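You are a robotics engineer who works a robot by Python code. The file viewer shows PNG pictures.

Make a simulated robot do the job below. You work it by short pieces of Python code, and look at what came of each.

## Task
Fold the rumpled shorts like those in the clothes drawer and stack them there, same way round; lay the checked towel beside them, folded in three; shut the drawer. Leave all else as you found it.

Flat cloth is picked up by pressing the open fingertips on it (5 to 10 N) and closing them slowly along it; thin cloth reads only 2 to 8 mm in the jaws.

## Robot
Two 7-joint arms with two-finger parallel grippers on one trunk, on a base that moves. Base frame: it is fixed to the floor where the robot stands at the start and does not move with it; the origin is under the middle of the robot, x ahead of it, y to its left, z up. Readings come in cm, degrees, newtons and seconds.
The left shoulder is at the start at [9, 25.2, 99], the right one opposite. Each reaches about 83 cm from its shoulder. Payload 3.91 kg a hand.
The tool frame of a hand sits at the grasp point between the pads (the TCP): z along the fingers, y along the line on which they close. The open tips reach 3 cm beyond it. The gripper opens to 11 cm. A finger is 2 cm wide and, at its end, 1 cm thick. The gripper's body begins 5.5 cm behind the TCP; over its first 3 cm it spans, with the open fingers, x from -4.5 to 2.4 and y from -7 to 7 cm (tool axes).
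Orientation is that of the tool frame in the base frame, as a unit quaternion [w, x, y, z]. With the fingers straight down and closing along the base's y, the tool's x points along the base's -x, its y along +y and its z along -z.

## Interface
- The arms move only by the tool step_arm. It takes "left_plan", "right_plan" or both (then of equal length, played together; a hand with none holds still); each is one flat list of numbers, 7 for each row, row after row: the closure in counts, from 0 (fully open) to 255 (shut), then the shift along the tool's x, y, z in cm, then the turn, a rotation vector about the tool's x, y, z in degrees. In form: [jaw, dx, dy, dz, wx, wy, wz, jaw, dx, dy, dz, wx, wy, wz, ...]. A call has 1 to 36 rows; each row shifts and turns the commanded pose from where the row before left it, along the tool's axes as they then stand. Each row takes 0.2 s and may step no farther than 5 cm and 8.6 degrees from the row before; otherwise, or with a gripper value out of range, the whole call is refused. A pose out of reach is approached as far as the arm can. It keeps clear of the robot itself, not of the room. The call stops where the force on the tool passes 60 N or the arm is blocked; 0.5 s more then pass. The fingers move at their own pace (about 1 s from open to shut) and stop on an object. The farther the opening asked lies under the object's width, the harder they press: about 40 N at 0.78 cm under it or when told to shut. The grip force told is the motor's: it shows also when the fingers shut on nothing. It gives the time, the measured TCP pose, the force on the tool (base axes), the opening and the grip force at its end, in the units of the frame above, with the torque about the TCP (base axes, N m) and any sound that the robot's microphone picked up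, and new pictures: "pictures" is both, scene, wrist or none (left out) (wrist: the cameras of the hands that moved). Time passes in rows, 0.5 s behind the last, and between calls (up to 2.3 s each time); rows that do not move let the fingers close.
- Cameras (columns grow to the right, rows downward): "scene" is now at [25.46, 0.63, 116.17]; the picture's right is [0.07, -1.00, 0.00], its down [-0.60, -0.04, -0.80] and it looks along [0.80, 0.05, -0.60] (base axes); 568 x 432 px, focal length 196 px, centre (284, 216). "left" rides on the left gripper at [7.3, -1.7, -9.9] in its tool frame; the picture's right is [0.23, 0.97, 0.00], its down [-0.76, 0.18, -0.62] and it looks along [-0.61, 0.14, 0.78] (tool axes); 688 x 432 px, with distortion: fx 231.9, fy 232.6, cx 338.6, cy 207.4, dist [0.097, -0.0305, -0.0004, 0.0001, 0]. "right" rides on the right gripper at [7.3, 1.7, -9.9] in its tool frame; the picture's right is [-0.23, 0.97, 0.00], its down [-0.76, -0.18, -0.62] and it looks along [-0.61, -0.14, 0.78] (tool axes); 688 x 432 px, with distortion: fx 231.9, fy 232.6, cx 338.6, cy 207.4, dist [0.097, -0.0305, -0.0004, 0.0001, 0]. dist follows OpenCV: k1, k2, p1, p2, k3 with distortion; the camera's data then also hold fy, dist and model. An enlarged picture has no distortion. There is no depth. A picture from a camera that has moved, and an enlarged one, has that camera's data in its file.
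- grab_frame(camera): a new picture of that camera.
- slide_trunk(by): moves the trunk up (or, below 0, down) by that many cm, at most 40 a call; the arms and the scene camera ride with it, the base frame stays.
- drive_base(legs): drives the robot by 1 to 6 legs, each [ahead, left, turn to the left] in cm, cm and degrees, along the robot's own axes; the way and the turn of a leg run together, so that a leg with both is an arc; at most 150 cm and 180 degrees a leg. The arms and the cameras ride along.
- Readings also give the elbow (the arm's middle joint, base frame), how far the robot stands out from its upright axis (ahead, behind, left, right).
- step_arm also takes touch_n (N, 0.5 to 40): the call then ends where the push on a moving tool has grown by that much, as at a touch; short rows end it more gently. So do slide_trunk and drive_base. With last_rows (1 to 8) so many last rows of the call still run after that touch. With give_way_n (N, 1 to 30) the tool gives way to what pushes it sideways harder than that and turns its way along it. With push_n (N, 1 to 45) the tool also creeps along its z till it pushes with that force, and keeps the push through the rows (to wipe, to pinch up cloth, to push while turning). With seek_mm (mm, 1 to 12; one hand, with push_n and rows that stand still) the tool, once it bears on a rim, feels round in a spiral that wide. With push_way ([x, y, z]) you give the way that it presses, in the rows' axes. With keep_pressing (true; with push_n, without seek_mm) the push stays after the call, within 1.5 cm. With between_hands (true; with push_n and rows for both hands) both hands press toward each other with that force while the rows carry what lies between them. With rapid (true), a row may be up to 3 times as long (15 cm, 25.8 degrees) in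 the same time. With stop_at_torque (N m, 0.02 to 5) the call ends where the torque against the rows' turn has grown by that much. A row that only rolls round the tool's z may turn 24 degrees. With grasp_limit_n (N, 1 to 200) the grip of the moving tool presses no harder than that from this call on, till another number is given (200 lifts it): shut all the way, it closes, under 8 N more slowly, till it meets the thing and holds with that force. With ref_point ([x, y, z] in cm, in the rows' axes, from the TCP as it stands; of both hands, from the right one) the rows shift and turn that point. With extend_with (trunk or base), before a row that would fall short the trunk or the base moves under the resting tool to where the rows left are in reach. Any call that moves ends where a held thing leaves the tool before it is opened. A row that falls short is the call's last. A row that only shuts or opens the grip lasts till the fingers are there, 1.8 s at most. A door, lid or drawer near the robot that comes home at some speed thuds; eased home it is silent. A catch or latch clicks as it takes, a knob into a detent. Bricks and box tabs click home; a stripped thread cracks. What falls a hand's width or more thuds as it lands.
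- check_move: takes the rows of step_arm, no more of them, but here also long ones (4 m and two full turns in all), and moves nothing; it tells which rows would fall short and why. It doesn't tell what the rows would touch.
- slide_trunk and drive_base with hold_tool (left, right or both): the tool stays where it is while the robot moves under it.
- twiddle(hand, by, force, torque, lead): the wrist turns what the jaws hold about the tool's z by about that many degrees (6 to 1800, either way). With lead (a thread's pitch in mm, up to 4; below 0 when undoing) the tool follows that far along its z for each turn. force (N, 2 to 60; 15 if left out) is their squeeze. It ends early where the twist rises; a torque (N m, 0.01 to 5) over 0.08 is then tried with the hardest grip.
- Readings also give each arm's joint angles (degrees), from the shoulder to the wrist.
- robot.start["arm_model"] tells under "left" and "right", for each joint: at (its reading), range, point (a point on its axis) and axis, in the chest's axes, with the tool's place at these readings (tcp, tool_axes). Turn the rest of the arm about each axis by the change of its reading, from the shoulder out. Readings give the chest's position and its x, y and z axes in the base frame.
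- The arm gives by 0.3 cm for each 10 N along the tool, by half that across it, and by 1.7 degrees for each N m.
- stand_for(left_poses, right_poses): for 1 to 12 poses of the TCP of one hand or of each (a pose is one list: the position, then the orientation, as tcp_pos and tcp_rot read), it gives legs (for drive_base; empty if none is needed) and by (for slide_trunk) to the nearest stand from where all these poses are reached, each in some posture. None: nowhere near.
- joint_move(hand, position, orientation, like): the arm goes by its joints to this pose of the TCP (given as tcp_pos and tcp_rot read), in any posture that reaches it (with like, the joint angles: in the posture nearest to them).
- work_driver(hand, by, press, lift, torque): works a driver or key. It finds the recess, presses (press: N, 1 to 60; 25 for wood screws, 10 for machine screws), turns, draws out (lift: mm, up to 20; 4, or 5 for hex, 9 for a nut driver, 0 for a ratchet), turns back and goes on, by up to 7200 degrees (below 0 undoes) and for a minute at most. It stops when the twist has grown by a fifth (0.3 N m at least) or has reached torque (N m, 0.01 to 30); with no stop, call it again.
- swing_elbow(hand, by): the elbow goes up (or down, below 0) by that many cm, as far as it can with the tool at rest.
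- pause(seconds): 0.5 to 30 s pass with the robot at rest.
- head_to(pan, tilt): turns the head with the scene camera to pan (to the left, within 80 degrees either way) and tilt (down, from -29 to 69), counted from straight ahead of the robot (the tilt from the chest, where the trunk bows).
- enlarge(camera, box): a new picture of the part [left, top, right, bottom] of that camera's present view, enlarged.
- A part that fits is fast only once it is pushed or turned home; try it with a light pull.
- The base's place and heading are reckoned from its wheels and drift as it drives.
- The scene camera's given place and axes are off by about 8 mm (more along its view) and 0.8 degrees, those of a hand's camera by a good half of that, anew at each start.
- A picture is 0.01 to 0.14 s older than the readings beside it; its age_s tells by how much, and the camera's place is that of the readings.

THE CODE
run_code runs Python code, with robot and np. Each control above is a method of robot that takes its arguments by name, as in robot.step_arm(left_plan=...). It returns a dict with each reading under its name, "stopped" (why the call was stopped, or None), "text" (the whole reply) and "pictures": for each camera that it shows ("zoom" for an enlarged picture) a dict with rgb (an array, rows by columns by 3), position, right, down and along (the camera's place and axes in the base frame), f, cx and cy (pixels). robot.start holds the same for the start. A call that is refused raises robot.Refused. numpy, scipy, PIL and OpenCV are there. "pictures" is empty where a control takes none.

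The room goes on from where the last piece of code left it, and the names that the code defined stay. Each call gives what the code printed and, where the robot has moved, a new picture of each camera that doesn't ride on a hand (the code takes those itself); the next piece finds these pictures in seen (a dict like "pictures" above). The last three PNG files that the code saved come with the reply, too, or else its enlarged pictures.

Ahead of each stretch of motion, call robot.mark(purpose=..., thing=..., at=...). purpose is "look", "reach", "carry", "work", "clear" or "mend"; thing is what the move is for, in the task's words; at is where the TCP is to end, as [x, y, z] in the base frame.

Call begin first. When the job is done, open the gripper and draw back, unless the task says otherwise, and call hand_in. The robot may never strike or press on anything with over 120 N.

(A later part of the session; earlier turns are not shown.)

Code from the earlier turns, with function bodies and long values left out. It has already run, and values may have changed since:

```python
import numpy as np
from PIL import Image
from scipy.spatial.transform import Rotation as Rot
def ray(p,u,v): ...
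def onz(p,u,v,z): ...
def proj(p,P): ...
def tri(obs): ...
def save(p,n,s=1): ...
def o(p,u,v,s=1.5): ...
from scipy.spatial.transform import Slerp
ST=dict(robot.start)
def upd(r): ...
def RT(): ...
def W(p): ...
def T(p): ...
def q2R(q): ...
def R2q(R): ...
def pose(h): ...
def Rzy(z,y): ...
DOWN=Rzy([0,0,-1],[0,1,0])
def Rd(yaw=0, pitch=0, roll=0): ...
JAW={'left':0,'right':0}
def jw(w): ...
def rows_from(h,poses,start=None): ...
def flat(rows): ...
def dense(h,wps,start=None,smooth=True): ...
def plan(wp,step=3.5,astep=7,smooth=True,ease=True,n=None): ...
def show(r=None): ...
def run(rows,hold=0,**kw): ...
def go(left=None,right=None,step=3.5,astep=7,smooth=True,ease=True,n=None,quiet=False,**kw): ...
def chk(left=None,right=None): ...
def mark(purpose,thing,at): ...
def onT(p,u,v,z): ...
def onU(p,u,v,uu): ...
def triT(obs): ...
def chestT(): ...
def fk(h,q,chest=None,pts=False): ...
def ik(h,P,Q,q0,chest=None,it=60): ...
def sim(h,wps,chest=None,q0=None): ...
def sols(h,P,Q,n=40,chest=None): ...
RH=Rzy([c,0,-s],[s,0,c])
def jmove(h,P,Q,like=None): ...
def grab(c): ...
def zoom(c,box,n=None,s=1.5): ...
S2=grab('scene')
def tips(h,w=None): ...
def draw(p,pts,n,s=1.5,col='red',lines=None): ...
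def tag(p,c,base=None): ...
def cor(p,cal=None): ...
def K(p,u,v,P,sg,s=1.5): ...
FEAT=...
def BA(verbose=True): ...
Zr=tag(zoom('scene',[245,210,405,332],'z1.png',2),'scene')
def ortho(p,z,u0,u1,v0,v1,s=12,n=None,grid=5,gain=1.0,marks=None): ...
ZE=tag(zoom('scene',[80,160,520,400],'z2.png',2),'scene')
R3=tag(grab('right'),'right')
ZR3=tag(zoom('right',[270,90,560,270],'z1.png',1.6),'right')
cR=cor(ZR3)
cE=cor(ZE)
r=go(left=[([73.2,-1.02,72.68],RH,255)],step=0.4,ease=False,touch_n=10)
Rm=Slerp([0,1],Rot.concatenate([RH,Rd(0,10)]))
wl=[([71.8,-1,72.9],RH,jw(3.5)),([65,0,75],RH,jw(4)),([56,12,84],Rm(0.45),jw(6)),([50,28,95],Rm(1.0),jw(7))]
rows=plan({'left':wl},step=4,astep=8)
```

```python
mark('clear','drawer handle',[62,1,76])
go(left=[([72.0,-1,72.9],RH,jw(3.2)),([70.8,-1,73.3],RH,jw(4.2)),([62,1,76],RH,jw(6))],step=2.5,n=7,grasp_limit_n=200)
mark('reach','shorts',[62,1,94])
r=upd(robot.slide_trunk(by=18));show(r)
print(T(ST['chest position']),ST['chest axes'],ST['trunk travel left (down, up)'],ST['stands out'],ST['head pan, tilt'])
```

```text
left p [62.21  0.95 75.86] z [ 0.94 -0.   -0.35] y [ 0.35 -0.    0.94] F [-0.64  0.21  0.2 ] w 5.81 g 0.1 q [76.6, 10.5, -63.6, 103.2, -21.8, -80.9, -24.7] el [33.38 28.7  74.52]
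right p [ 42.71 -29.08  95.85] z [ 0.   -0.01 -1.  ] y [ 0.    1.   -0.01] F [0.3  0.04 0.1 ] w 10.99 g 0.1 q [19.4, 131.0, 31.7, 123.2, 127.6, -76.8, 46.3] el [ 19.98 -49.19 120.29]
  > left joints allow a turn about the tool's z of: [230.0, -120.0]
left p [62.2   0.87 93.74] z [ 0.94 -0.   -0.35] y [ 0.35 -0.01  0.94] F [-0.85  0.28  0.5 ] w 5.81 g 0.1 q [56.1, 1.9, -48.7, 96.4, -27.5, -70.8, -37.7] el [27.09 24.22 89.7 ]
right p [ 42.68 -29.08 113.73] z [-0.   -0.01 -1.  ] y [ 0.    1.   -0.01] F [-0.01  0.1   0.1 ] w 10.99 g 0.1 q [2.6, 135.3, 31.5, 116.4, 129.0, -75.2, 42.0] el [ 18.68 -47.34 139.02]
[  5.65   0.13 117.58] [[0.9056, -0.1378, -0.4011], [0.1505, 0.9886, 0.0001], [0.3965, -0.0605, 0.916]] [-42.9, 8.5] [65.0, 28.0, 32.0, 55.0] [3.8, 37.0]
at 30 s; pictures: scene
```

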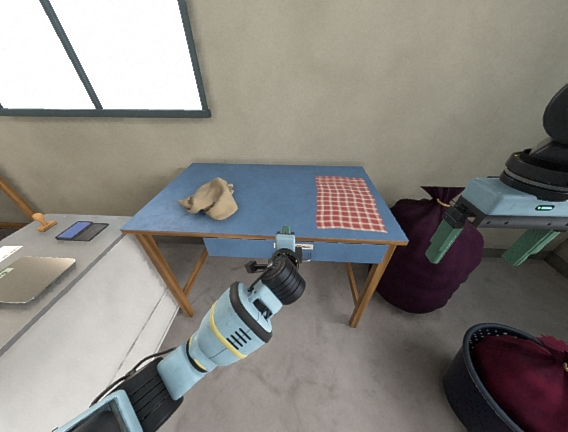

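```python
S4=tag(grab('scene'),'scene')
Zs4=tag(zoom('scene',[160,160,260,236],'z1.png',2),'scene')
ortho(Zs4,83,80,125,15,62,20,'z2.png')
for h,sg in(('left',1),('right',-1)):
  for P in([45,22*sg,100],):
    print(h,P)
    for m,q,e in sols(h,P,Rd(0,10),50)[:14]:print('  ',round(m),np.round(q),e)
```

```text
left [45, 22, 100]
   18 [ -45.  128.   69.  126.  -92.   76. -107.] [ 29.19  49.72 123.96]
   18 [ 123.   54.  -97.  126.  -95.   84. -107.] [ 29.47  50.31 119.95]
   18 [123.  54. -98. 126.  85. -84.  73.] [ 29.45  50.3  120.16]
   18 [ -48.  128.   73.  126.  -92.   79. -107.] [ 29.27  49.95 122.86]
   15 [-35. 132.  57. 126.  92. -68.  73.] [ 28.85  48.56 127.82]
   15 [-34. 132.  55. 126.  92. -67.  73.] [ 28.79  48.31 128.42]
   14 [  97.   51.  -67.  126. -102.  101. -110.] [ 29.88  49.56 111.39]
   10 [-25. 137.  45. 126.  96. -59.  73.] [ 28.4   46.46 132.07]
   9 [  90.   49.  -58.  126. -105.  106. -111.] [ 29.96  48.7  108.61]
   8 [  90.   49.  -58.  126.   75. -107.   69.] [ 29.95  48.66 108.49]
   8 [ -23.  139.   42.  126.  -83.   57. -108.] [ 28.29  45.76 133.13]
   6 [-60. 126.  86. 126.  85. -86.  73.] [ 29.51  50.37 119.17]
   4 [ -19.  143.   36.  126.  -80.   51. -109.] [ 27.99  44.08 135.36]
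   4 [  84.   46.  -51.  126.   72. -111.   68.] [ 29.98  47.73 106.29]
right [45, -22, 100]
   18 [ 143.   49. -121.  126.  -89.   70. -107.] [ 28.7  -48.69 127.15]
   18 [ 128.   53. -103.  126.   87.  -81.   73.] [ 29.13 -50.04 121.64]
   18 [102.  53. -73. 126.  79. -97.  71.] [ 29.59 -49.83 113.06]
   17 [-39. 130.  62. 126.  90. -72.  73.] [ 28.79 -49.07 126.03]
   14 [  97.   52.  -67.  126. -102.  101. -110.] [ 29.67 -49.44 111.3 ]
   14 [  97.   51.  -66.  126.   78. -101.   70.] [ 29.67 -49.42 111.22]
   12 [-54. 126.  79. 126.  86. -82.  73.] [ 29.16 -50.12 121.02]
   12 [  93.   51.  -63.  126. -104.  103. -111.] [ 29.7  -49.08 110.03]
   10 [-25. 137.  44. 126.  96. -59.  72.] [ 28.19 -46.25 132.21]
   5 [ 160.   39. -142.  126.  -80.   53. -109.] [ 27.88 -44.43 134.8 ]
   4 [  84.   46.  -51.  126.   72. -111.   67.] [ 29.78 -47.6  106.24]
   3 [  83.   46.  -50.  126. -108.  112. -113.] [ 29.79 -47.36 105.75]
   1 [  81.   45.  -48.  126.   71. -114.   66.] [ 29.8  -46.98 105.03]
   0 [  80.   44.  -46.  126.   70. -115.   66.] [ 29.8  -46.73 104.57]
at 30 s; pictures: z1.png, z2.png
```

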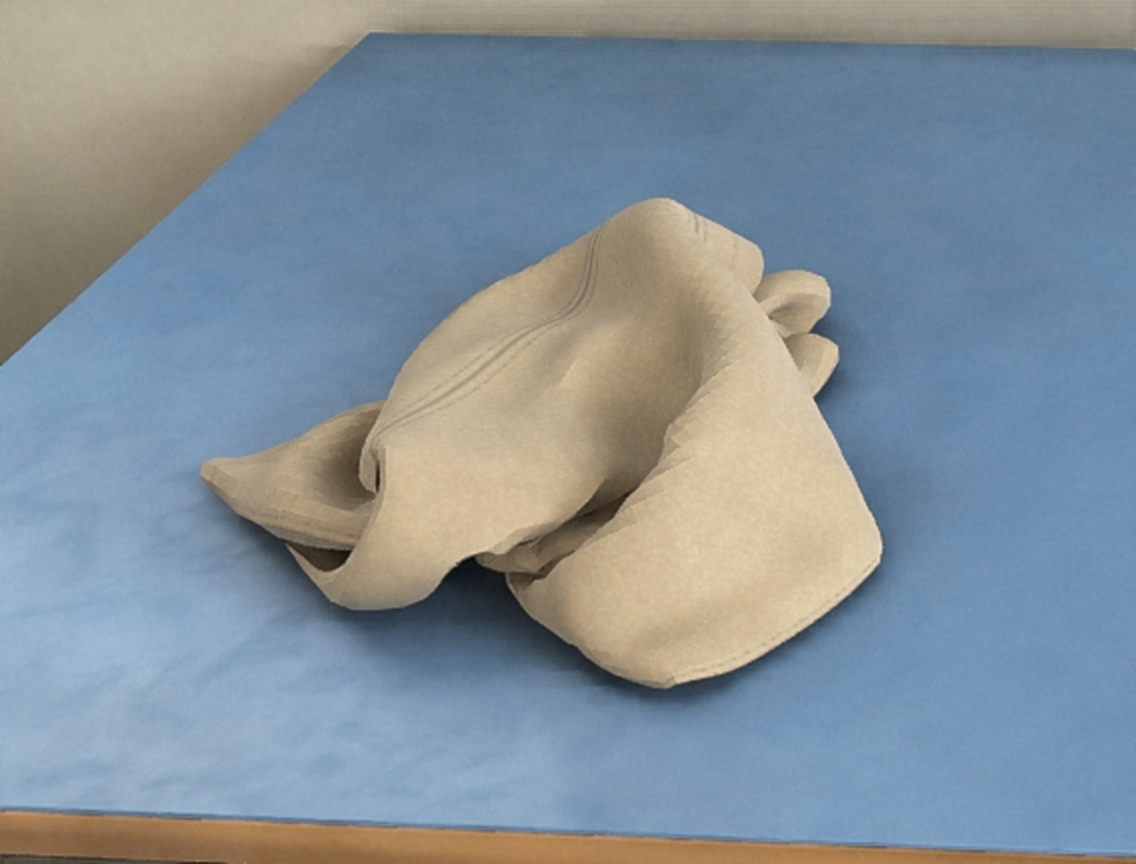

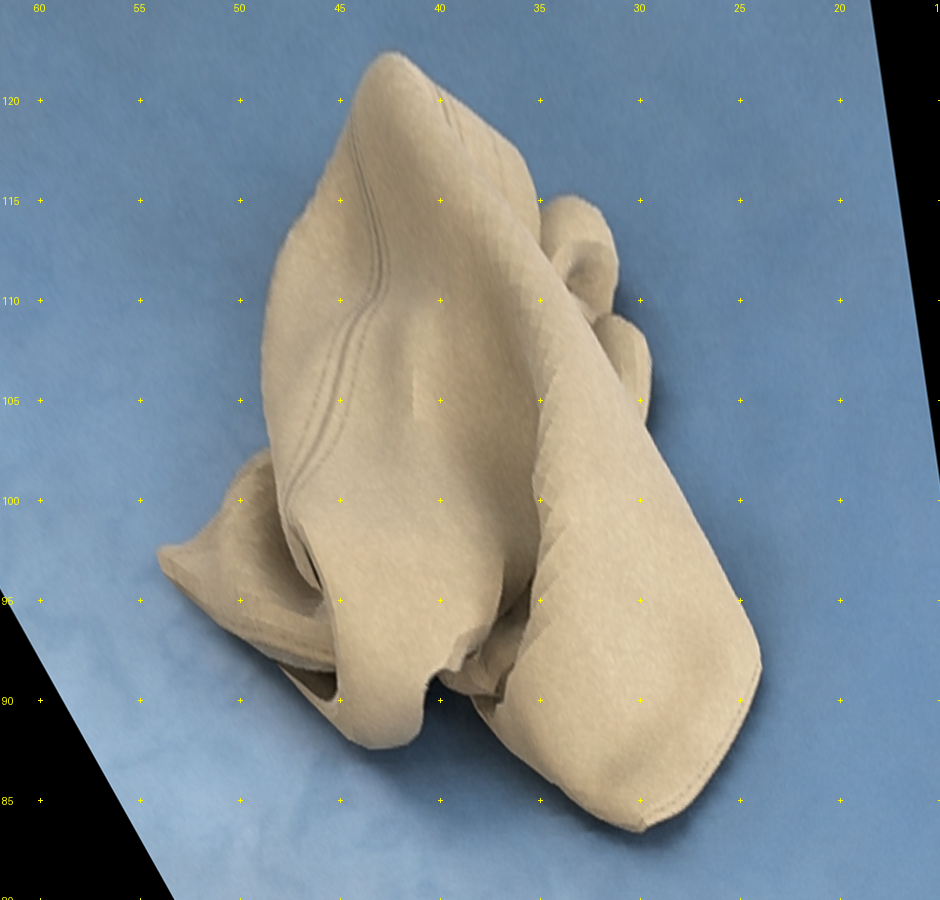

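```python
c4=cor(S4);c2=cor(S2)
print('counter foot',[onT(c2,u,v,0) for u,v in[(163,303),(120,375),(86,431)]],[onT(c4,u,v,0) for u,v in[(180,309),(140,375),(106,431)]])
print('legs',[onT(c4,u,v,0) for u,v in[(191,316),(353,326)]])
print('table corners',triT([(c2,79,199),(c4,122,230)]),triT([(c2,442,210),(c4,408,242)]),triT([(c2,374,140),(c4,362,167)]),triT([(c2,180,137.5),(c4,192,163.5)]))
QN=[110,53,-80,126,80,-92,72]
for h,P in(('left',[44,28,104]),('right',[44,-28,104])):
    qg,e=ik(h,P,Rd(0,10),QN);print(h,np.round(qg),e)
    q0=np.array(ST[h+'_joint angles'])
    for t in np.linspace(0,1,7):
        p,R,PP,_=fk(h,q0+(qg-q0)*t,None,True);print('  ',p,R.as_matrix()[:,2],PP[3])
```

```text
counter foot [array([85.54, 76.56,  0.  ]), array([50.21, 77.99,  0.  ]), array([32.3 , 78.94,  0.  ])] [array([85.44, 75.06,  0.  ]), array([48.5 , 79.92,  0.  ]), array([27.56, 82.7 ,  0.  ])]
legs [array([81.1 , 65.38,  0.  ]), array([ 79.87, -42.83,   0.  ])]
table corners (array([77.48, 68.55, 81.26]), array([0.06, 0.06])) (array([ 75.23, -44.4 ,  82.33]), array([0.13, 0.13])) (array([143.23, -45.68,  82.  ]), array([0.25, 0.25])) (array([147.98,  69.33,  80.19]), array([0.31, 0.31]))
left [113.  64. -78. 127.  88. -95.  63.] 8.495697873763565e-05
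   [62.22  0.9  93.77] [ 0.94 -0.   -0.35] [27.07 24.15 89.71]
   [62.91  3.55 95.82] [ 0.9  -0.09 -0.43] [30.93 29.99 93.4 ]
   [62.28  7.27 97.47] [ 0.83 -0.12 -0.55] [33.31 35.71 98.25]
   [60.2  12.14 98.91] [ 0.72 -0.11 -0.69] [ 33.89  41.13 103.7 ]
   [ 56.48  17.77 100.38] [ 0.58 -0.06 -0.82] [ 32.56  46.07 109.1 ]
   [ 51.03  23.36 102.07] [ 0.39 -0.01 -0.92] [ 29.42  50.38 113.82]
   [ 44.  28. 104.] [ 0.17 -0.   -0.98] [ 24.81  53.91 117.27]
right [113.  64. -78. 127.  88. -95.  62.] 0.00010653873823255873
   [ 42.66 -29.12 113.75] [-0.   -0.01 -1.  ] [ 18.72 -47.38 138.96]
   [ 40.33 -38.81 114.25] [ 0.08  0.01 -1.  ] [ 11.22 -52.47 135.53]
   [ 37.96 -43.59 111.27] [ 0.11  0.08 -0.99] [  7.04 -56.12 129.13]
   [ 37.73 -43.27 106.97] [ 0.11  0.17 -0.98] [  7.2  -58.08 122.01]
   [ 39.53 -39.13 103.82] [ 0.1   0.21 -0.97] [ 11.36 -58.26 116.61]
   [ 41.96 -33.29 102.92] [ 0.1   0.16 -0.98] [ 17.91 -56.75 114.78]
   [ 44. -28. 104.] [ 0.17  0.   -0.98] [ 24.59 -53.76 117.26]
at 30 s; pictures: none, as the robot has not moved
```

```python
mark('reach','shorts',[44,28,104])
jmove('left',[44,28,104],Rd(0,10),[113,64,-78,127,88,-95,63])
mark('reach','shorts',[44,-28,104])
jmove('right',[44,-28,104],Rd(0,10),[113,64,-78,127,88,-95,63])
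mark('reach','shorts',[94,52,104])
r=upd(robot.drive_base(legs=[[50,25,-0.5]]));show(r);print(ST['robot x, y, heading'],T(list(ST['robot x, y, heading'][:2])+[0]),ST['stands out'])
r=upd(robot.head_to(pan=0,tilt=58));S5=tag(r['pictures']['scene'],'scene');print(T(S5['position']),T(S5['along']))
```

```text
left p [ 44.    27.95 103.98] z [ 0.18 -0.   -0.98] y [ 0.  1. -0.] F [-0.1  -0.01 -0.2 ] w 5.81 g 0.1 q [110.6, 63.6, -74.6, 127.5, 87.5, -96.3, 63.1] el [ 24.93  53.83 116.6 ]
right p [ 42.65 -29.08 113.85] z [ 0.   -0.01 -1.  ] y [ 0.    1.   -0.01] F [0.08 0.11 0.  ] w 10.99 g 0.0 q [2.8, 135.3, 31.5, 116.4, 129.1, -75.3, 42.0] el [ 18.68 -47.34 139.02]
left p [ 44.01  27.96 103.93] z [ 0.18 -0.   -0.98] y [ 0.  1. -0.] F [-0.08 -0.11  0.2 ] w 5.81 g 0.0 q [110.1, 63.5, -75.0, 127.4, 87.1, -96.0, 62.9] el [ 24.93  53.83 116.71]
right p [ 43.98 -28.05 103.94] z [ 0.17  0.   -0.98] y [0. 1. 0.] F [0.3  0.04 0.  ] w 10.99 g 0.0 q [109.5, 64.0, -74.3, 127.2, 87.1, -96.1, 62.4] el [ 24.64 -53.72 116.61]
left p [ 94.32  52.49 103.95] z [ 0.18 -0.   -0.98] y [ 0.  1. -0.] F [ 0.01  0.61 -0.2 ] w 5.81 g 0.1 q [110.1, 63.5, -74.9, 127.4, 87.1, -96.0, 62.9] el [ 75.22  78.44 116.79]
right p [ 94.11  -3.49 103.99] z [ 0.17  0.   -0.98] y [0.01 1.   0.  ] F [ 0.27  0.24 -0.1 ] w 10.99 g 0.0 q [109.5, 64.0, -74.2, 127.3, 87.2, -96.1, 62.4] el [ 74.59 -29.07 116.59]
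[55.28, 16.88, -8.9] [52.13 24.96  0.  ] [46.0, 28.0, 61.0, 61.0]
[ 69.38  24.75 132.27] [ 0.53 -0.   -0.85]
at 43 s; pictures: scene
```

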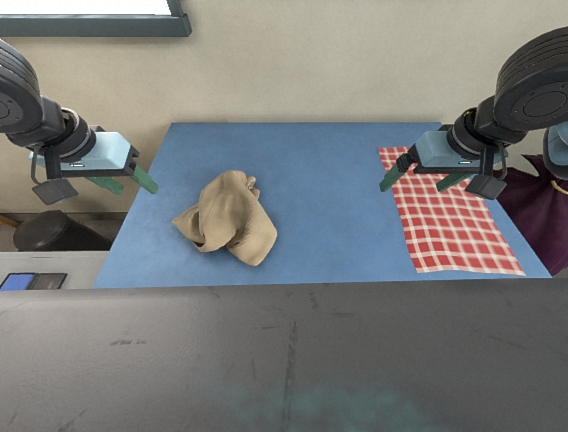

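```python
Zs5=tag(zoom('scene',[160,160,300,272],'z1.png',2),'scene')
L5=tag(grab('left'),'left');R5=tag(grab('right'),'right')
Image.fromarray(L5['rgb'][::-1,::-1]).resize((1032,648),Image.LANCZOS).save('l.png');Image.fromarray(R5['rgb'][::-1,::-1]).resize((1032,648),Image.LANCZOS).save('r.png')
```

```text
at 43 s; pictures: z1.png, l.png, r.png
```

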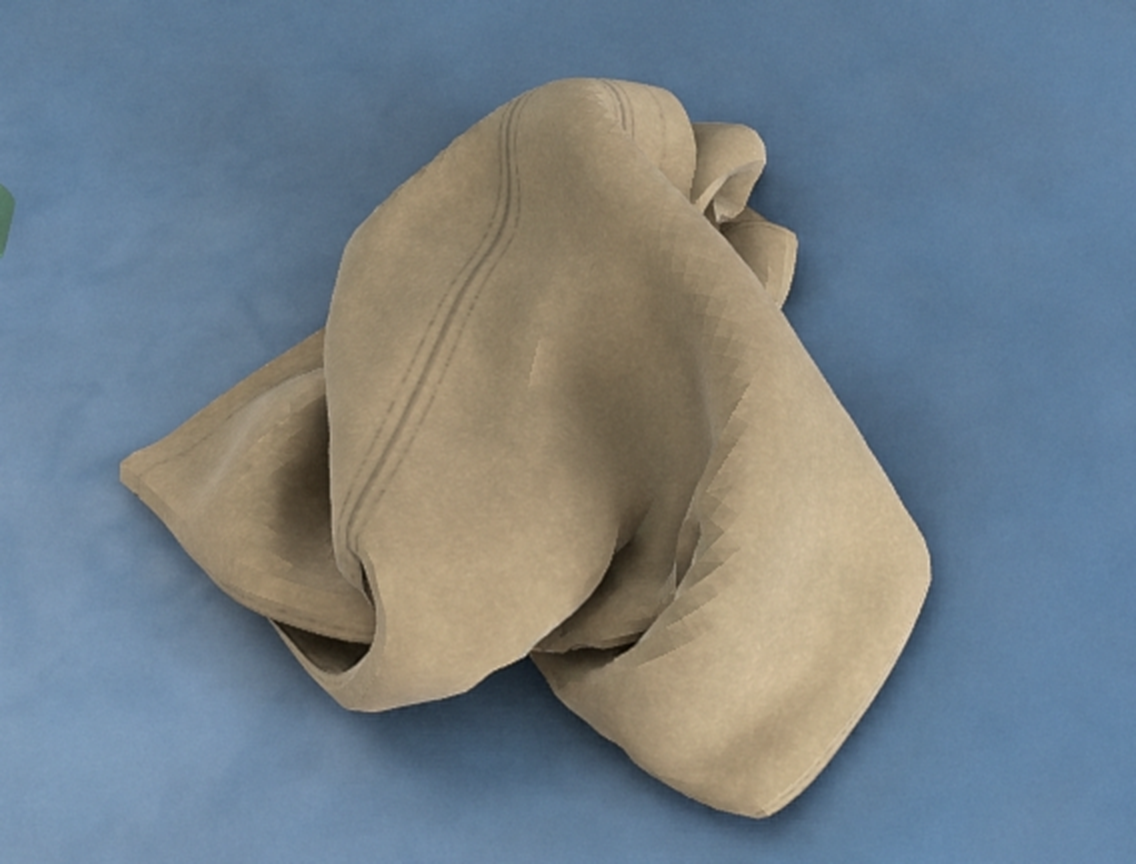

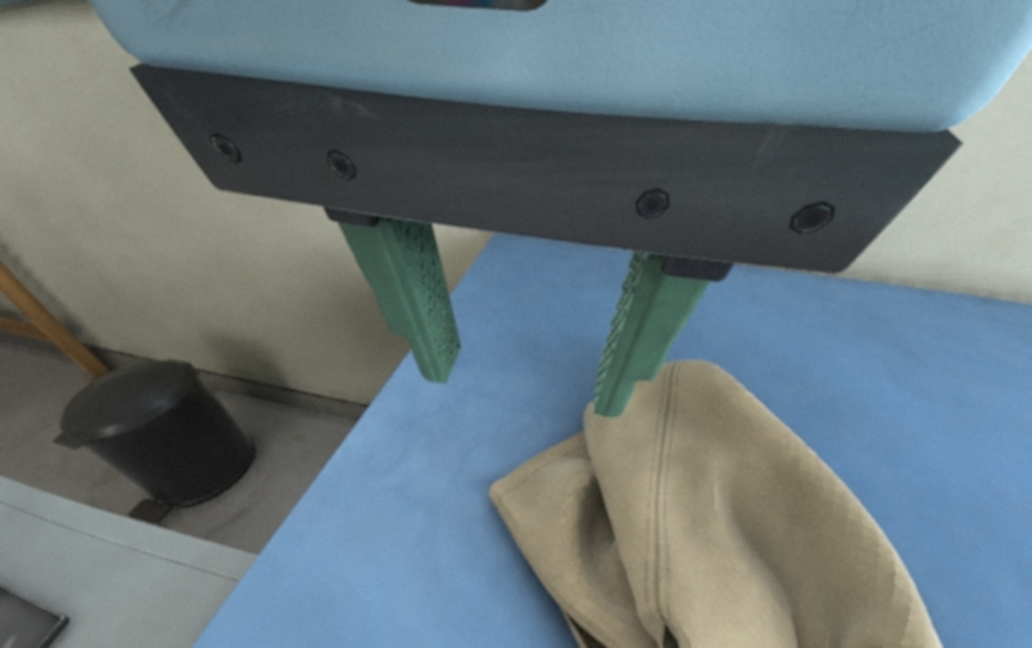

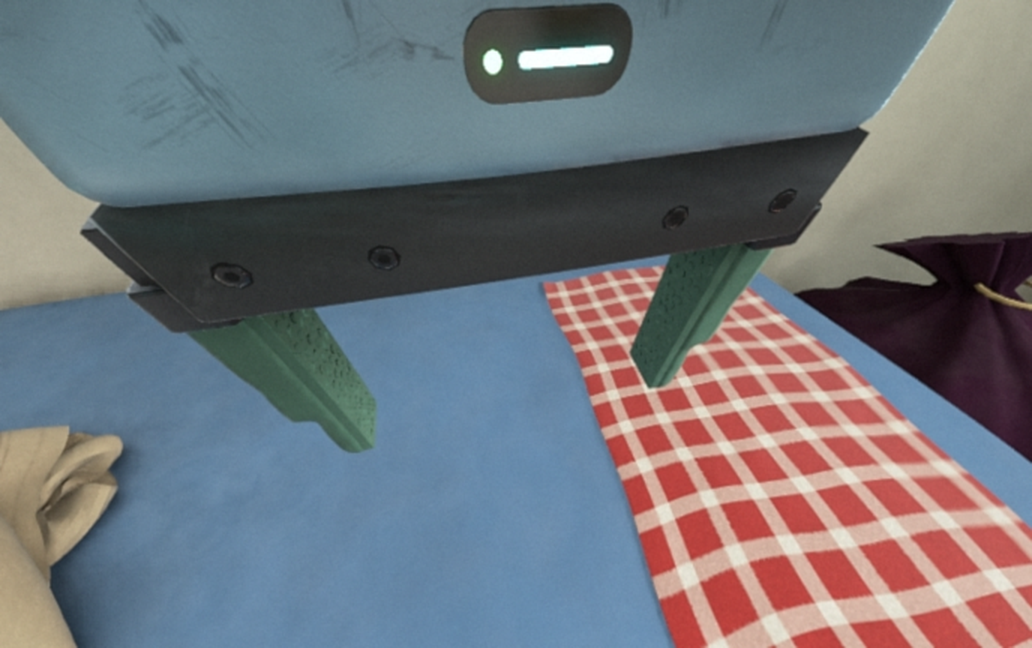

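```python
def zoomf(c,box,n,s=1.5):
    # box given in the upside-down 1.5x view of a hand camera
    l,t,r_,b=[x/1.5 for x in box]
    p=tag(zoom(c,[688-r_,432-b,688-l,432-t]),c)
    im=Image.fromarray(p['rgb'][::-1,::-1]);im.resize((int(im.width*s),int(im.height*s)),Image.LANCZOS).save(n);return p
def of(p,u,v,s=1.5): return (p,p['rgb'].shape[1]-u/s,p['rgb'].shape[0]-v/s)
Za=tag(zoom('scene',[215,160,285,213],'z1.png',2),'scene')
Zb=zoomf('right',[0,400,300,600],'z2.png')
Zc=zoomf('left',[450,400,800,648],'z3.png')
```

```text
at 43 s; pictures: z1.png, z2.png, z3.png
```

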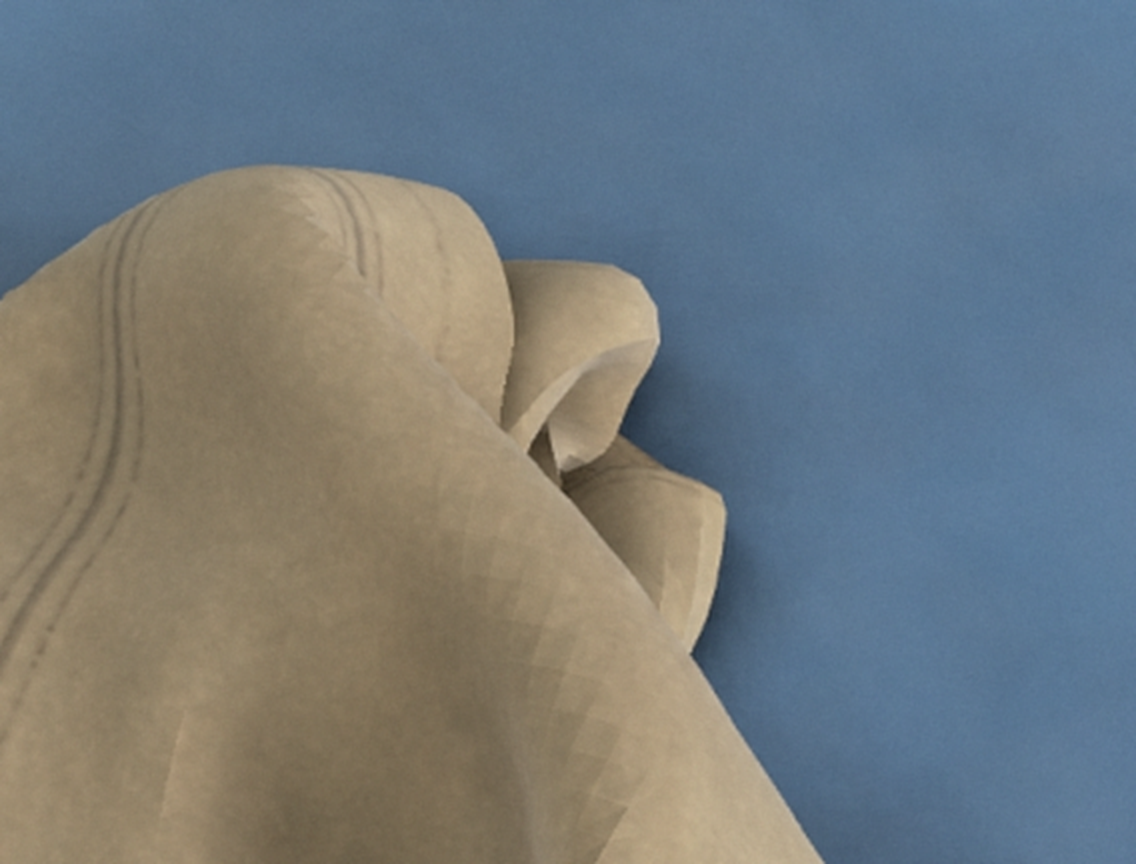

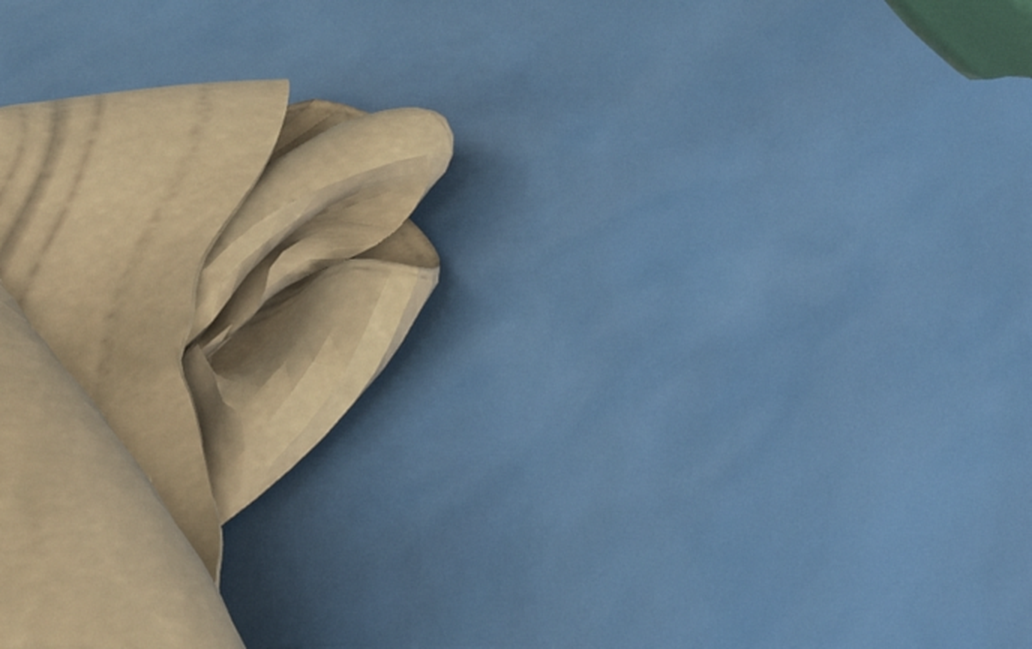

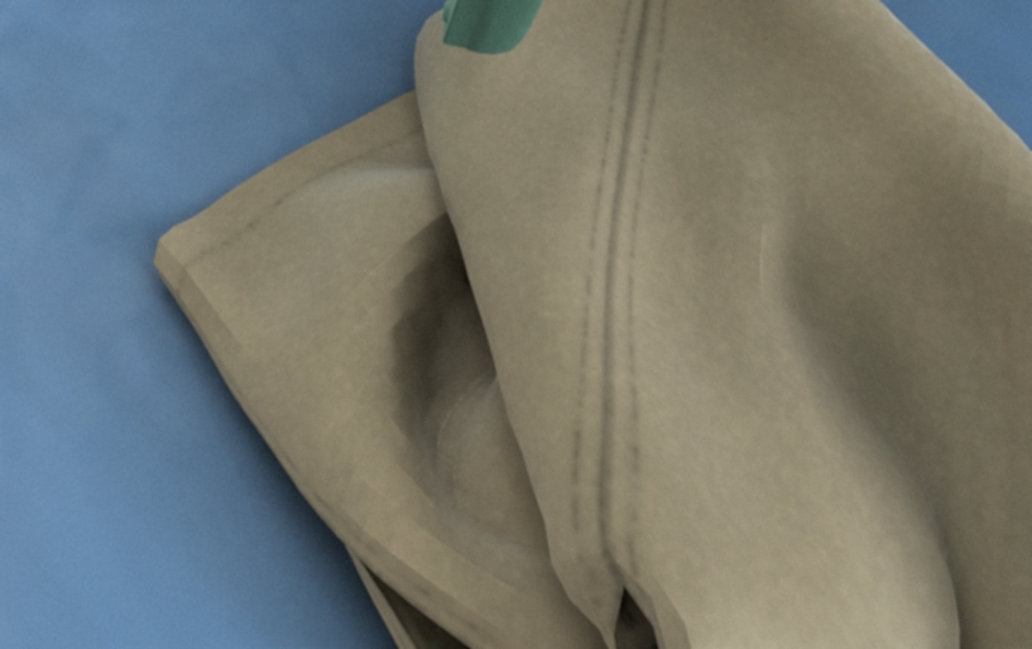

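```python
def tc(*obs): return triT([(cor(p),u,v) for p,u,v in obs])
print('corner3',tc(o(Za,724,497,2),of(Zb,439,268)))
print('bulge2',tc(o(Za,650,300,2),of(Zb,450,135)))
print('band edge top',tc(o(Za,460,195,2),of(Zb,289,81)))
print('left corner',tc(o(Zs5,121,470,2),of(Zc,156,252)),tc(o(Zs5,121,470,2),o(Zs4,201,470,2)))
print('crotch',tc(o(Zs5,355,553,2),of(Zc,620,580)))
print('near corner',tc(o(Zs5,765,817,2),o(Zs4,668,687,2)))
print('right knuckle',tc(o(Zs5,930,570,2),o(Zs4,881,550,2)))
print('top',tc(o(Zs5,580,90,2),o(Zs4,660,199,2)))
Zd=tag(zoom('scene',[236,170,272,197],'z1.png',2),'scene')
Ze=zoomf('right',[30,440,140,530],'z2.png')
Zf=tag(zoom('scene',[225,215,295,268],'z3.png',2),'scene')
```

```text
corner3 (array([109.27,  30.23,  82.09]), array([0.09, 0.09]))
bulge2 (array([113.87,  31.89,  82.63]), array([0.04, 0.04]))
band edge top (array([115.33,  35.61,  84.46]), array([0.12, 0.12]))
left corner (array([98.07, 55.12, 82.6 ]), array([0.13, 0.13])) (array([98.37, 55.36, 81.91]), array([0.19, 0.19]))
crotch (array([91.64, 43.36, 87.75]), array([0., 0.]))
near corner (array([84.22, 30.21, 82.38]), array([0.03, 0.03]))
right knuckle (array([93.45, 24.53, 82.2 ]), array([0.14, 0.14]))
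top (array([111.48,  38.04,  88.48]), array([0.13, 0.13]))
at 43 s; pictures: z1.png, z2.png, z3.png
```

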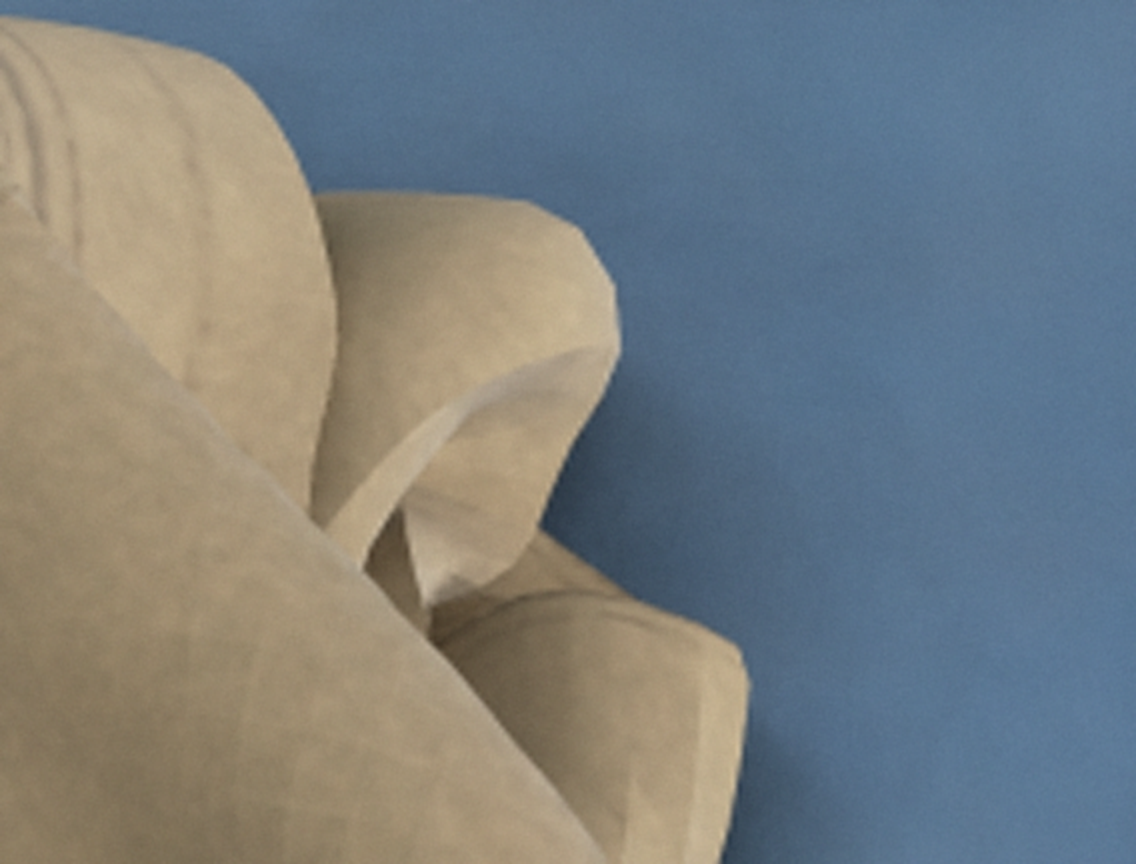

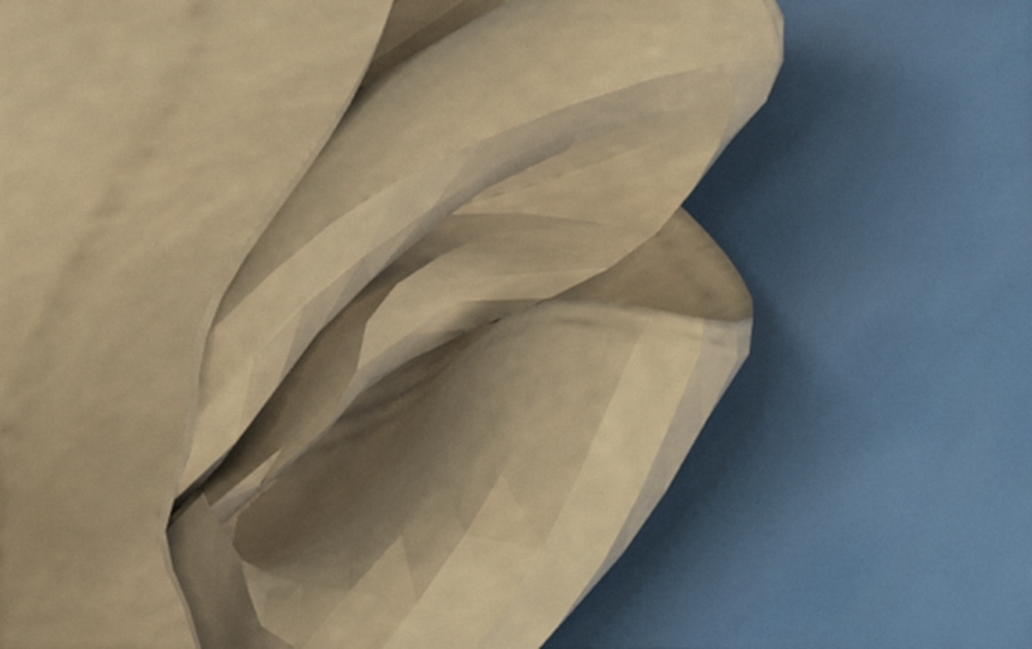

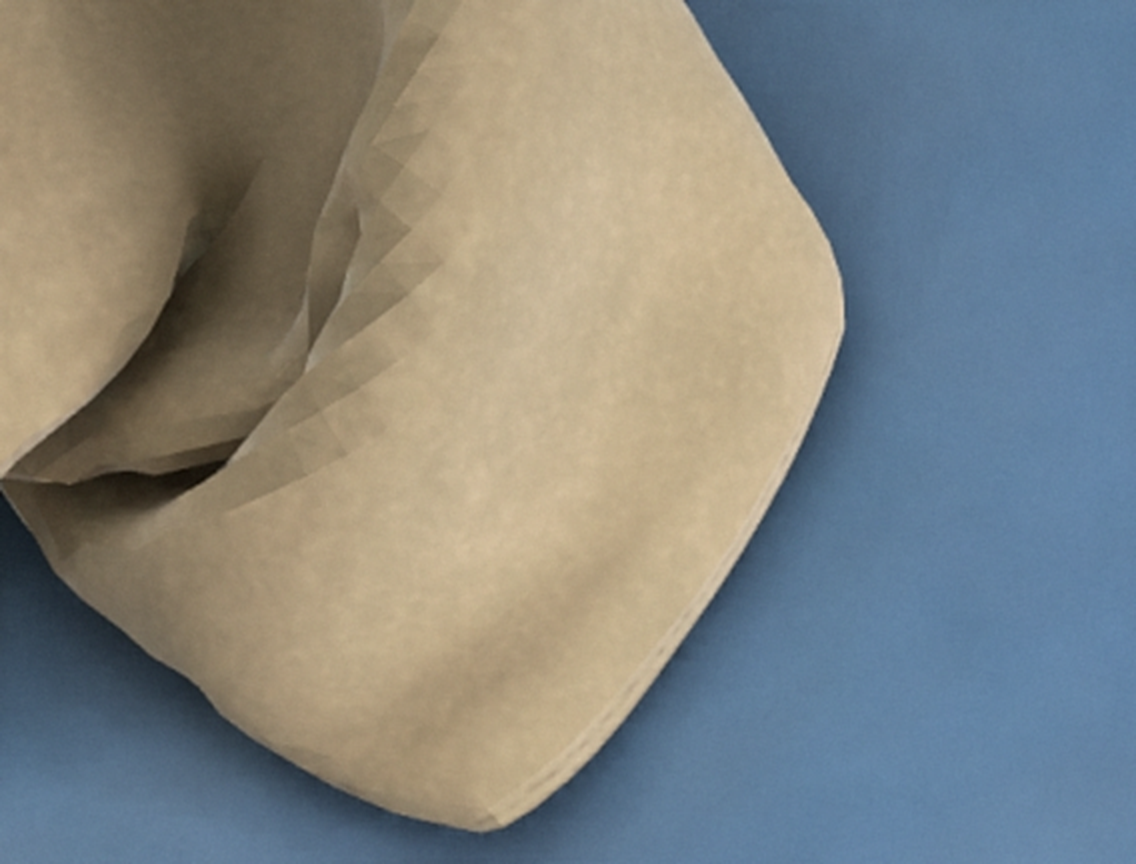

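```python
def tcp_for_tip(tip,R): return np.array(tip,float)-3*R.as_matrix()[:,2]
Rg=Rd(0,12)
G=tcp_for_tip([112.5,38.2,84.3],Rg)
chk(left=[(G+[-2,0,10],Rg),(G,Rg),([106,36,112],Rd(0,25)),([100,30,136],Rd(-15,55))])
sim('left',[(G+[-2,0,10],Rg),(G,Rg),([106,36,112],Rd(0,25)),([100,30,136],Rd(-15,55))])
mark('reach','shorts',G)
go(left=[([104,43,102],Rg,jw(6)),(G+[-2,0,9.5],Rg,jw(6))])
def lookh(c,n=None,s=1.5,pts=None):
    p=tag(grab(c),c);im=draw(cor(p),W(np.array(pts)) if pts is not None else None,None,s)
    im.rotate(180).save(n or c[0]+'.png');return p
L6=lookh('left',pts=[[112.5,38.2,87],[112.5,41.2,86.5],[112.5,35.2,85.5]])
```

```text
left hand would fall short: row 4 (row 4: the arm would meet the robot's body; short by 7.3 cm and 10.0 degrees; the last pose is in reach with the trunk moved by 5.0 cm; with extend_with the robot looks for a place from which the rows are in reach)
   [109.88  38.2   97.23] [106.  29. -81.  90.  73. -89.  60.] 0.0 el [ 88.15  63.33 113.33]
   [111.88  38.2   87.23] [ 97.  26. -84.  80.  66. -80.  56.] 0.0 el [ 87.9   61.55 108.43]
   [106.  36. 112.] [119.  30. -76. 104.  75. -98.  71.] 0.0 el [ 87.87  63.93 120.78]
   [100.  30. 136.] [ 145.   20.  -71.  102.   71. -105.   62.] 0.0 el [ 84.61  58.47 134.94]
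left p [109.92  38.24  96.71] z [ 0.2  -0.   -0.98] y [ 0.  1. -0.] F [-0.09  0.59 -0.4 ] w 5.81 g 0.0 q [105.6, 28.8, -81.7, 89.3, 72.9, -88.5, 59.6] el [ 88.1   63.29 113.3 ]
right p [ 94.08  -3.48 104.02] z [ 0.18  0.   -0.98] y [0.01 1.   0.  ] F [0.18 0.13 0.  ] w 10.99 g 0.0 q [109.4, 64.0, -74.2, 127.2, 87.1, -96.0, 62.4] el [ 74.6  -29.08 116.71]
  > left joints allow a turn about the tool's z of: [230.0, -130.0]
at 45 s; pictures: scene, l.png
```

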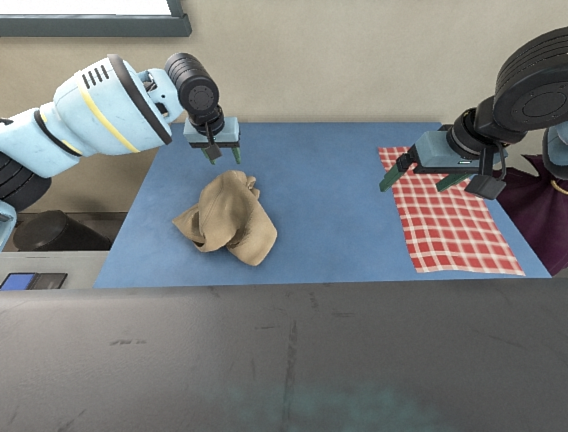

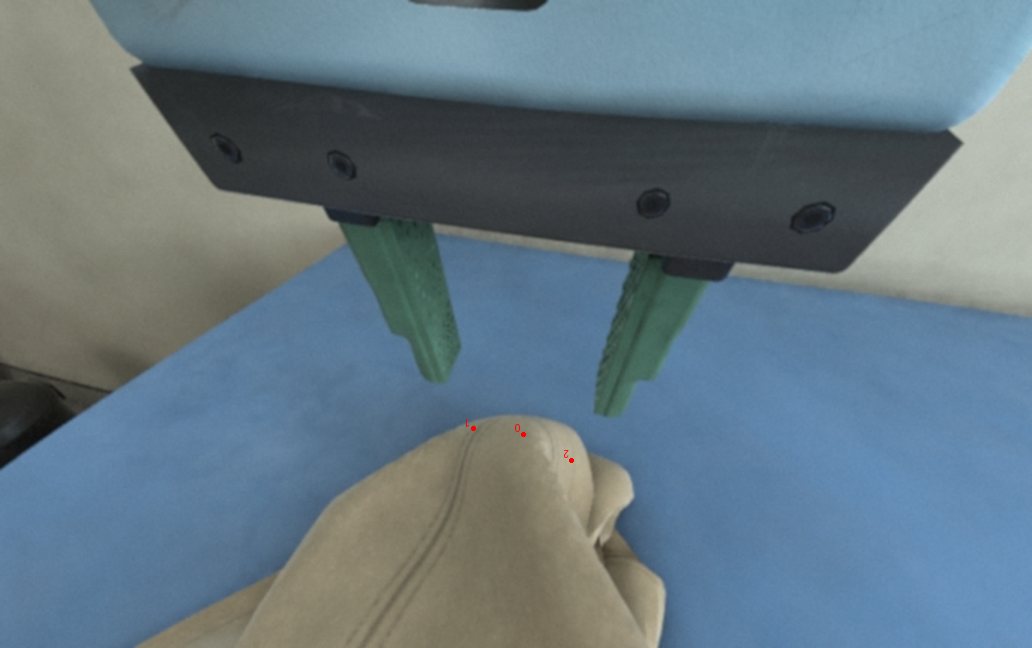

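```python
def closerows(h,n=6,to=255):
    return [[float(round(j)),0,0,0,0,0,0] for j in np.linspace(JAW[h],to,n+1)[1:]]
G=tcp_for_tip([112.8,38.0,84.2],Rg)
r=go(left=[(G+[-0.5,0,2.5],Rg,jw(6)),(G,Rg,jw(6))],step=1.5)
r=run({'left':closerows('left',6)});show(r)
mark('work','shorts',[107,37,108])
r=go(left=[([110.5,38,97],Rg,255),([107,37,108],Rd(0,22),255)],step=2.5)
L7=lookh('left')
```

```text
left p [112.13  38.03  87.13] z [ 0.21 -0.   -0.98] y [-0.01  1.   -0.  ] F [-0.84  0.18  1.4 ] w 5.81 g 0.0 q [98.0, 25.1, -85.6, 79.6, 66.5, -78.4, 56.6] el [ 88.13  61.27 108.91]
right p [ 94.06  -3.49 104.02] z [ 0.18  0.   -0.98] y [0.01 1.   0.  ] F [0.1  0.01 0.1 ] w 10.99 g 0.1 q [109.5, 64.0, -74.2, 127.3, 87.2, -96.1, 62.4] el [ 74.59 -29.08 116.62]
  > left joints allow a turn about the tool's z of: [230.0, -120.0]
left p [112.12  38.03  87.15] z [ 0.21  0.   -0.98] y [-0.  1.  0.] F [-0.71 -0.01  1.2 ] w 0.67 g 26.2 q [98.0, 25.0, -85.5, 79.6, 66.5, -78.6, 56.4] el [ 88.13  61.27 108.91]
right p [ 94.06  -3.49 104.01] z [ 0.18  0.   -0.98] y [0.01 1.   0.  ] F [ 0.04 -0.3   0.2 ] w 10.99 g 0.1 q [109.5, 64.0, -74.2, 127.3, 87.2, -96.1, 62.4] el [ 74.59 -29.08 116.62]
  > left joints allow a turn about the tool's z of: [230.0, -120.0]
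left p [107.06  37.02 108.02] z [ 0.37  0.   -0.93] y [0. 1. 0.] F [-0.64  0.21 -1.7 ] w 0.67 g 25.9 q [115.5, 31.0, -78.0, 101.8, 73.8, -94.9, 68.3] el [ 87.73  64.56 118.79]
right p [ 94.07  -3.49 103.99] z [ 0.17  0.   -0.98] y [0.01 1.   0.  ] F [-0.13  0.18 -0.1 ] w 10.99 g 0.0 q [109.4, 64.0, -74.3, 127.2, 87.1, -96.0, 62.4] el [ 74.59 -29.07 116.69]
  > left joints allow a turn about the tool's z of: [240.0, -110.0]
at 52 s; pictures: scene, l.png
```

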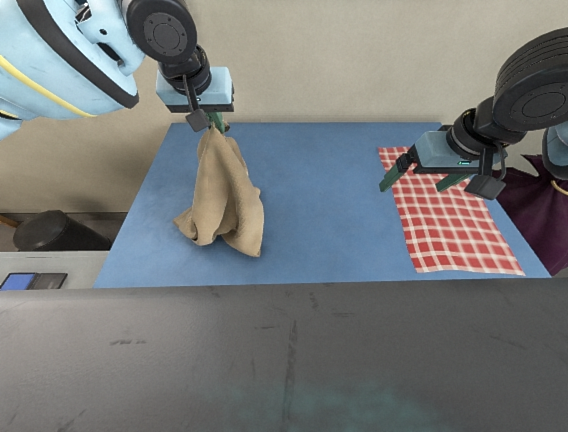

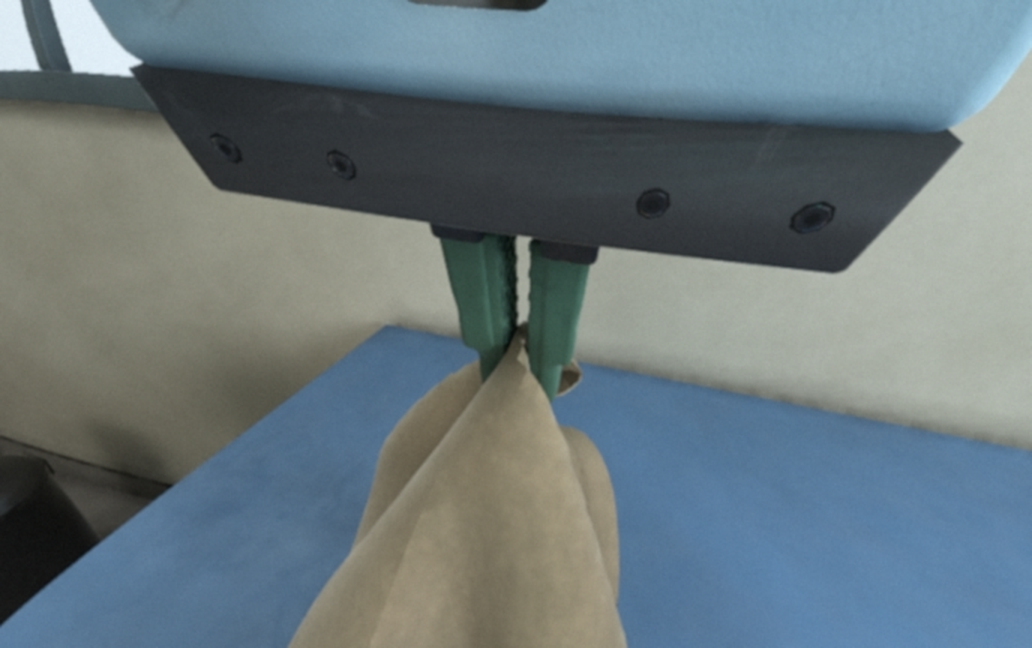

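```python
wl=[([106,34,122],Rd(-5,35),255),([106,30,136],Rd(-15,52),255)]
rows=plan({'left':wl},step=3);t=robot.check_move(left_plan=flat(rows['left']))['text'];print(t)
if 'short' not in t:
    mark('work','shorts',wl[-1][0]);r=run(rows,hold=3);show(r)
    Z8=tag(zoom('scene',[150,0,400,250],'z1.png',2),'scene')
    R8=lookh('right')
```

```text
every row is in reach
left p [105.99  29.97 135.96] z [ 0.79 -0.   -0.62] y [0.16 0.97 0.2 ] F [-0.73  0.8  -2.6 ] w 0.67 g 25.4 q [142.4, 17.1, -71.6, 90.1, 67.6, -100.6, 52.4] el [ 85.85  56.99 133.69]
right p [ 94.1   -3.48 104.01] z [ 0.17  0.   -0.98] y [0.01 1.   0.  ] F [-0.14  0.28 -0.3 ] w 10.99 g 0.1 q [109.5, 64.0, -74.2, 127.3, 87.2, -96.1, 62.4] el [ 74.58 -29.06 116.62]
  > left joints allow a turn about the tool's z of: [180.0, -130.0]
at 56 s; pictures: scene, z1.png, r.png
```

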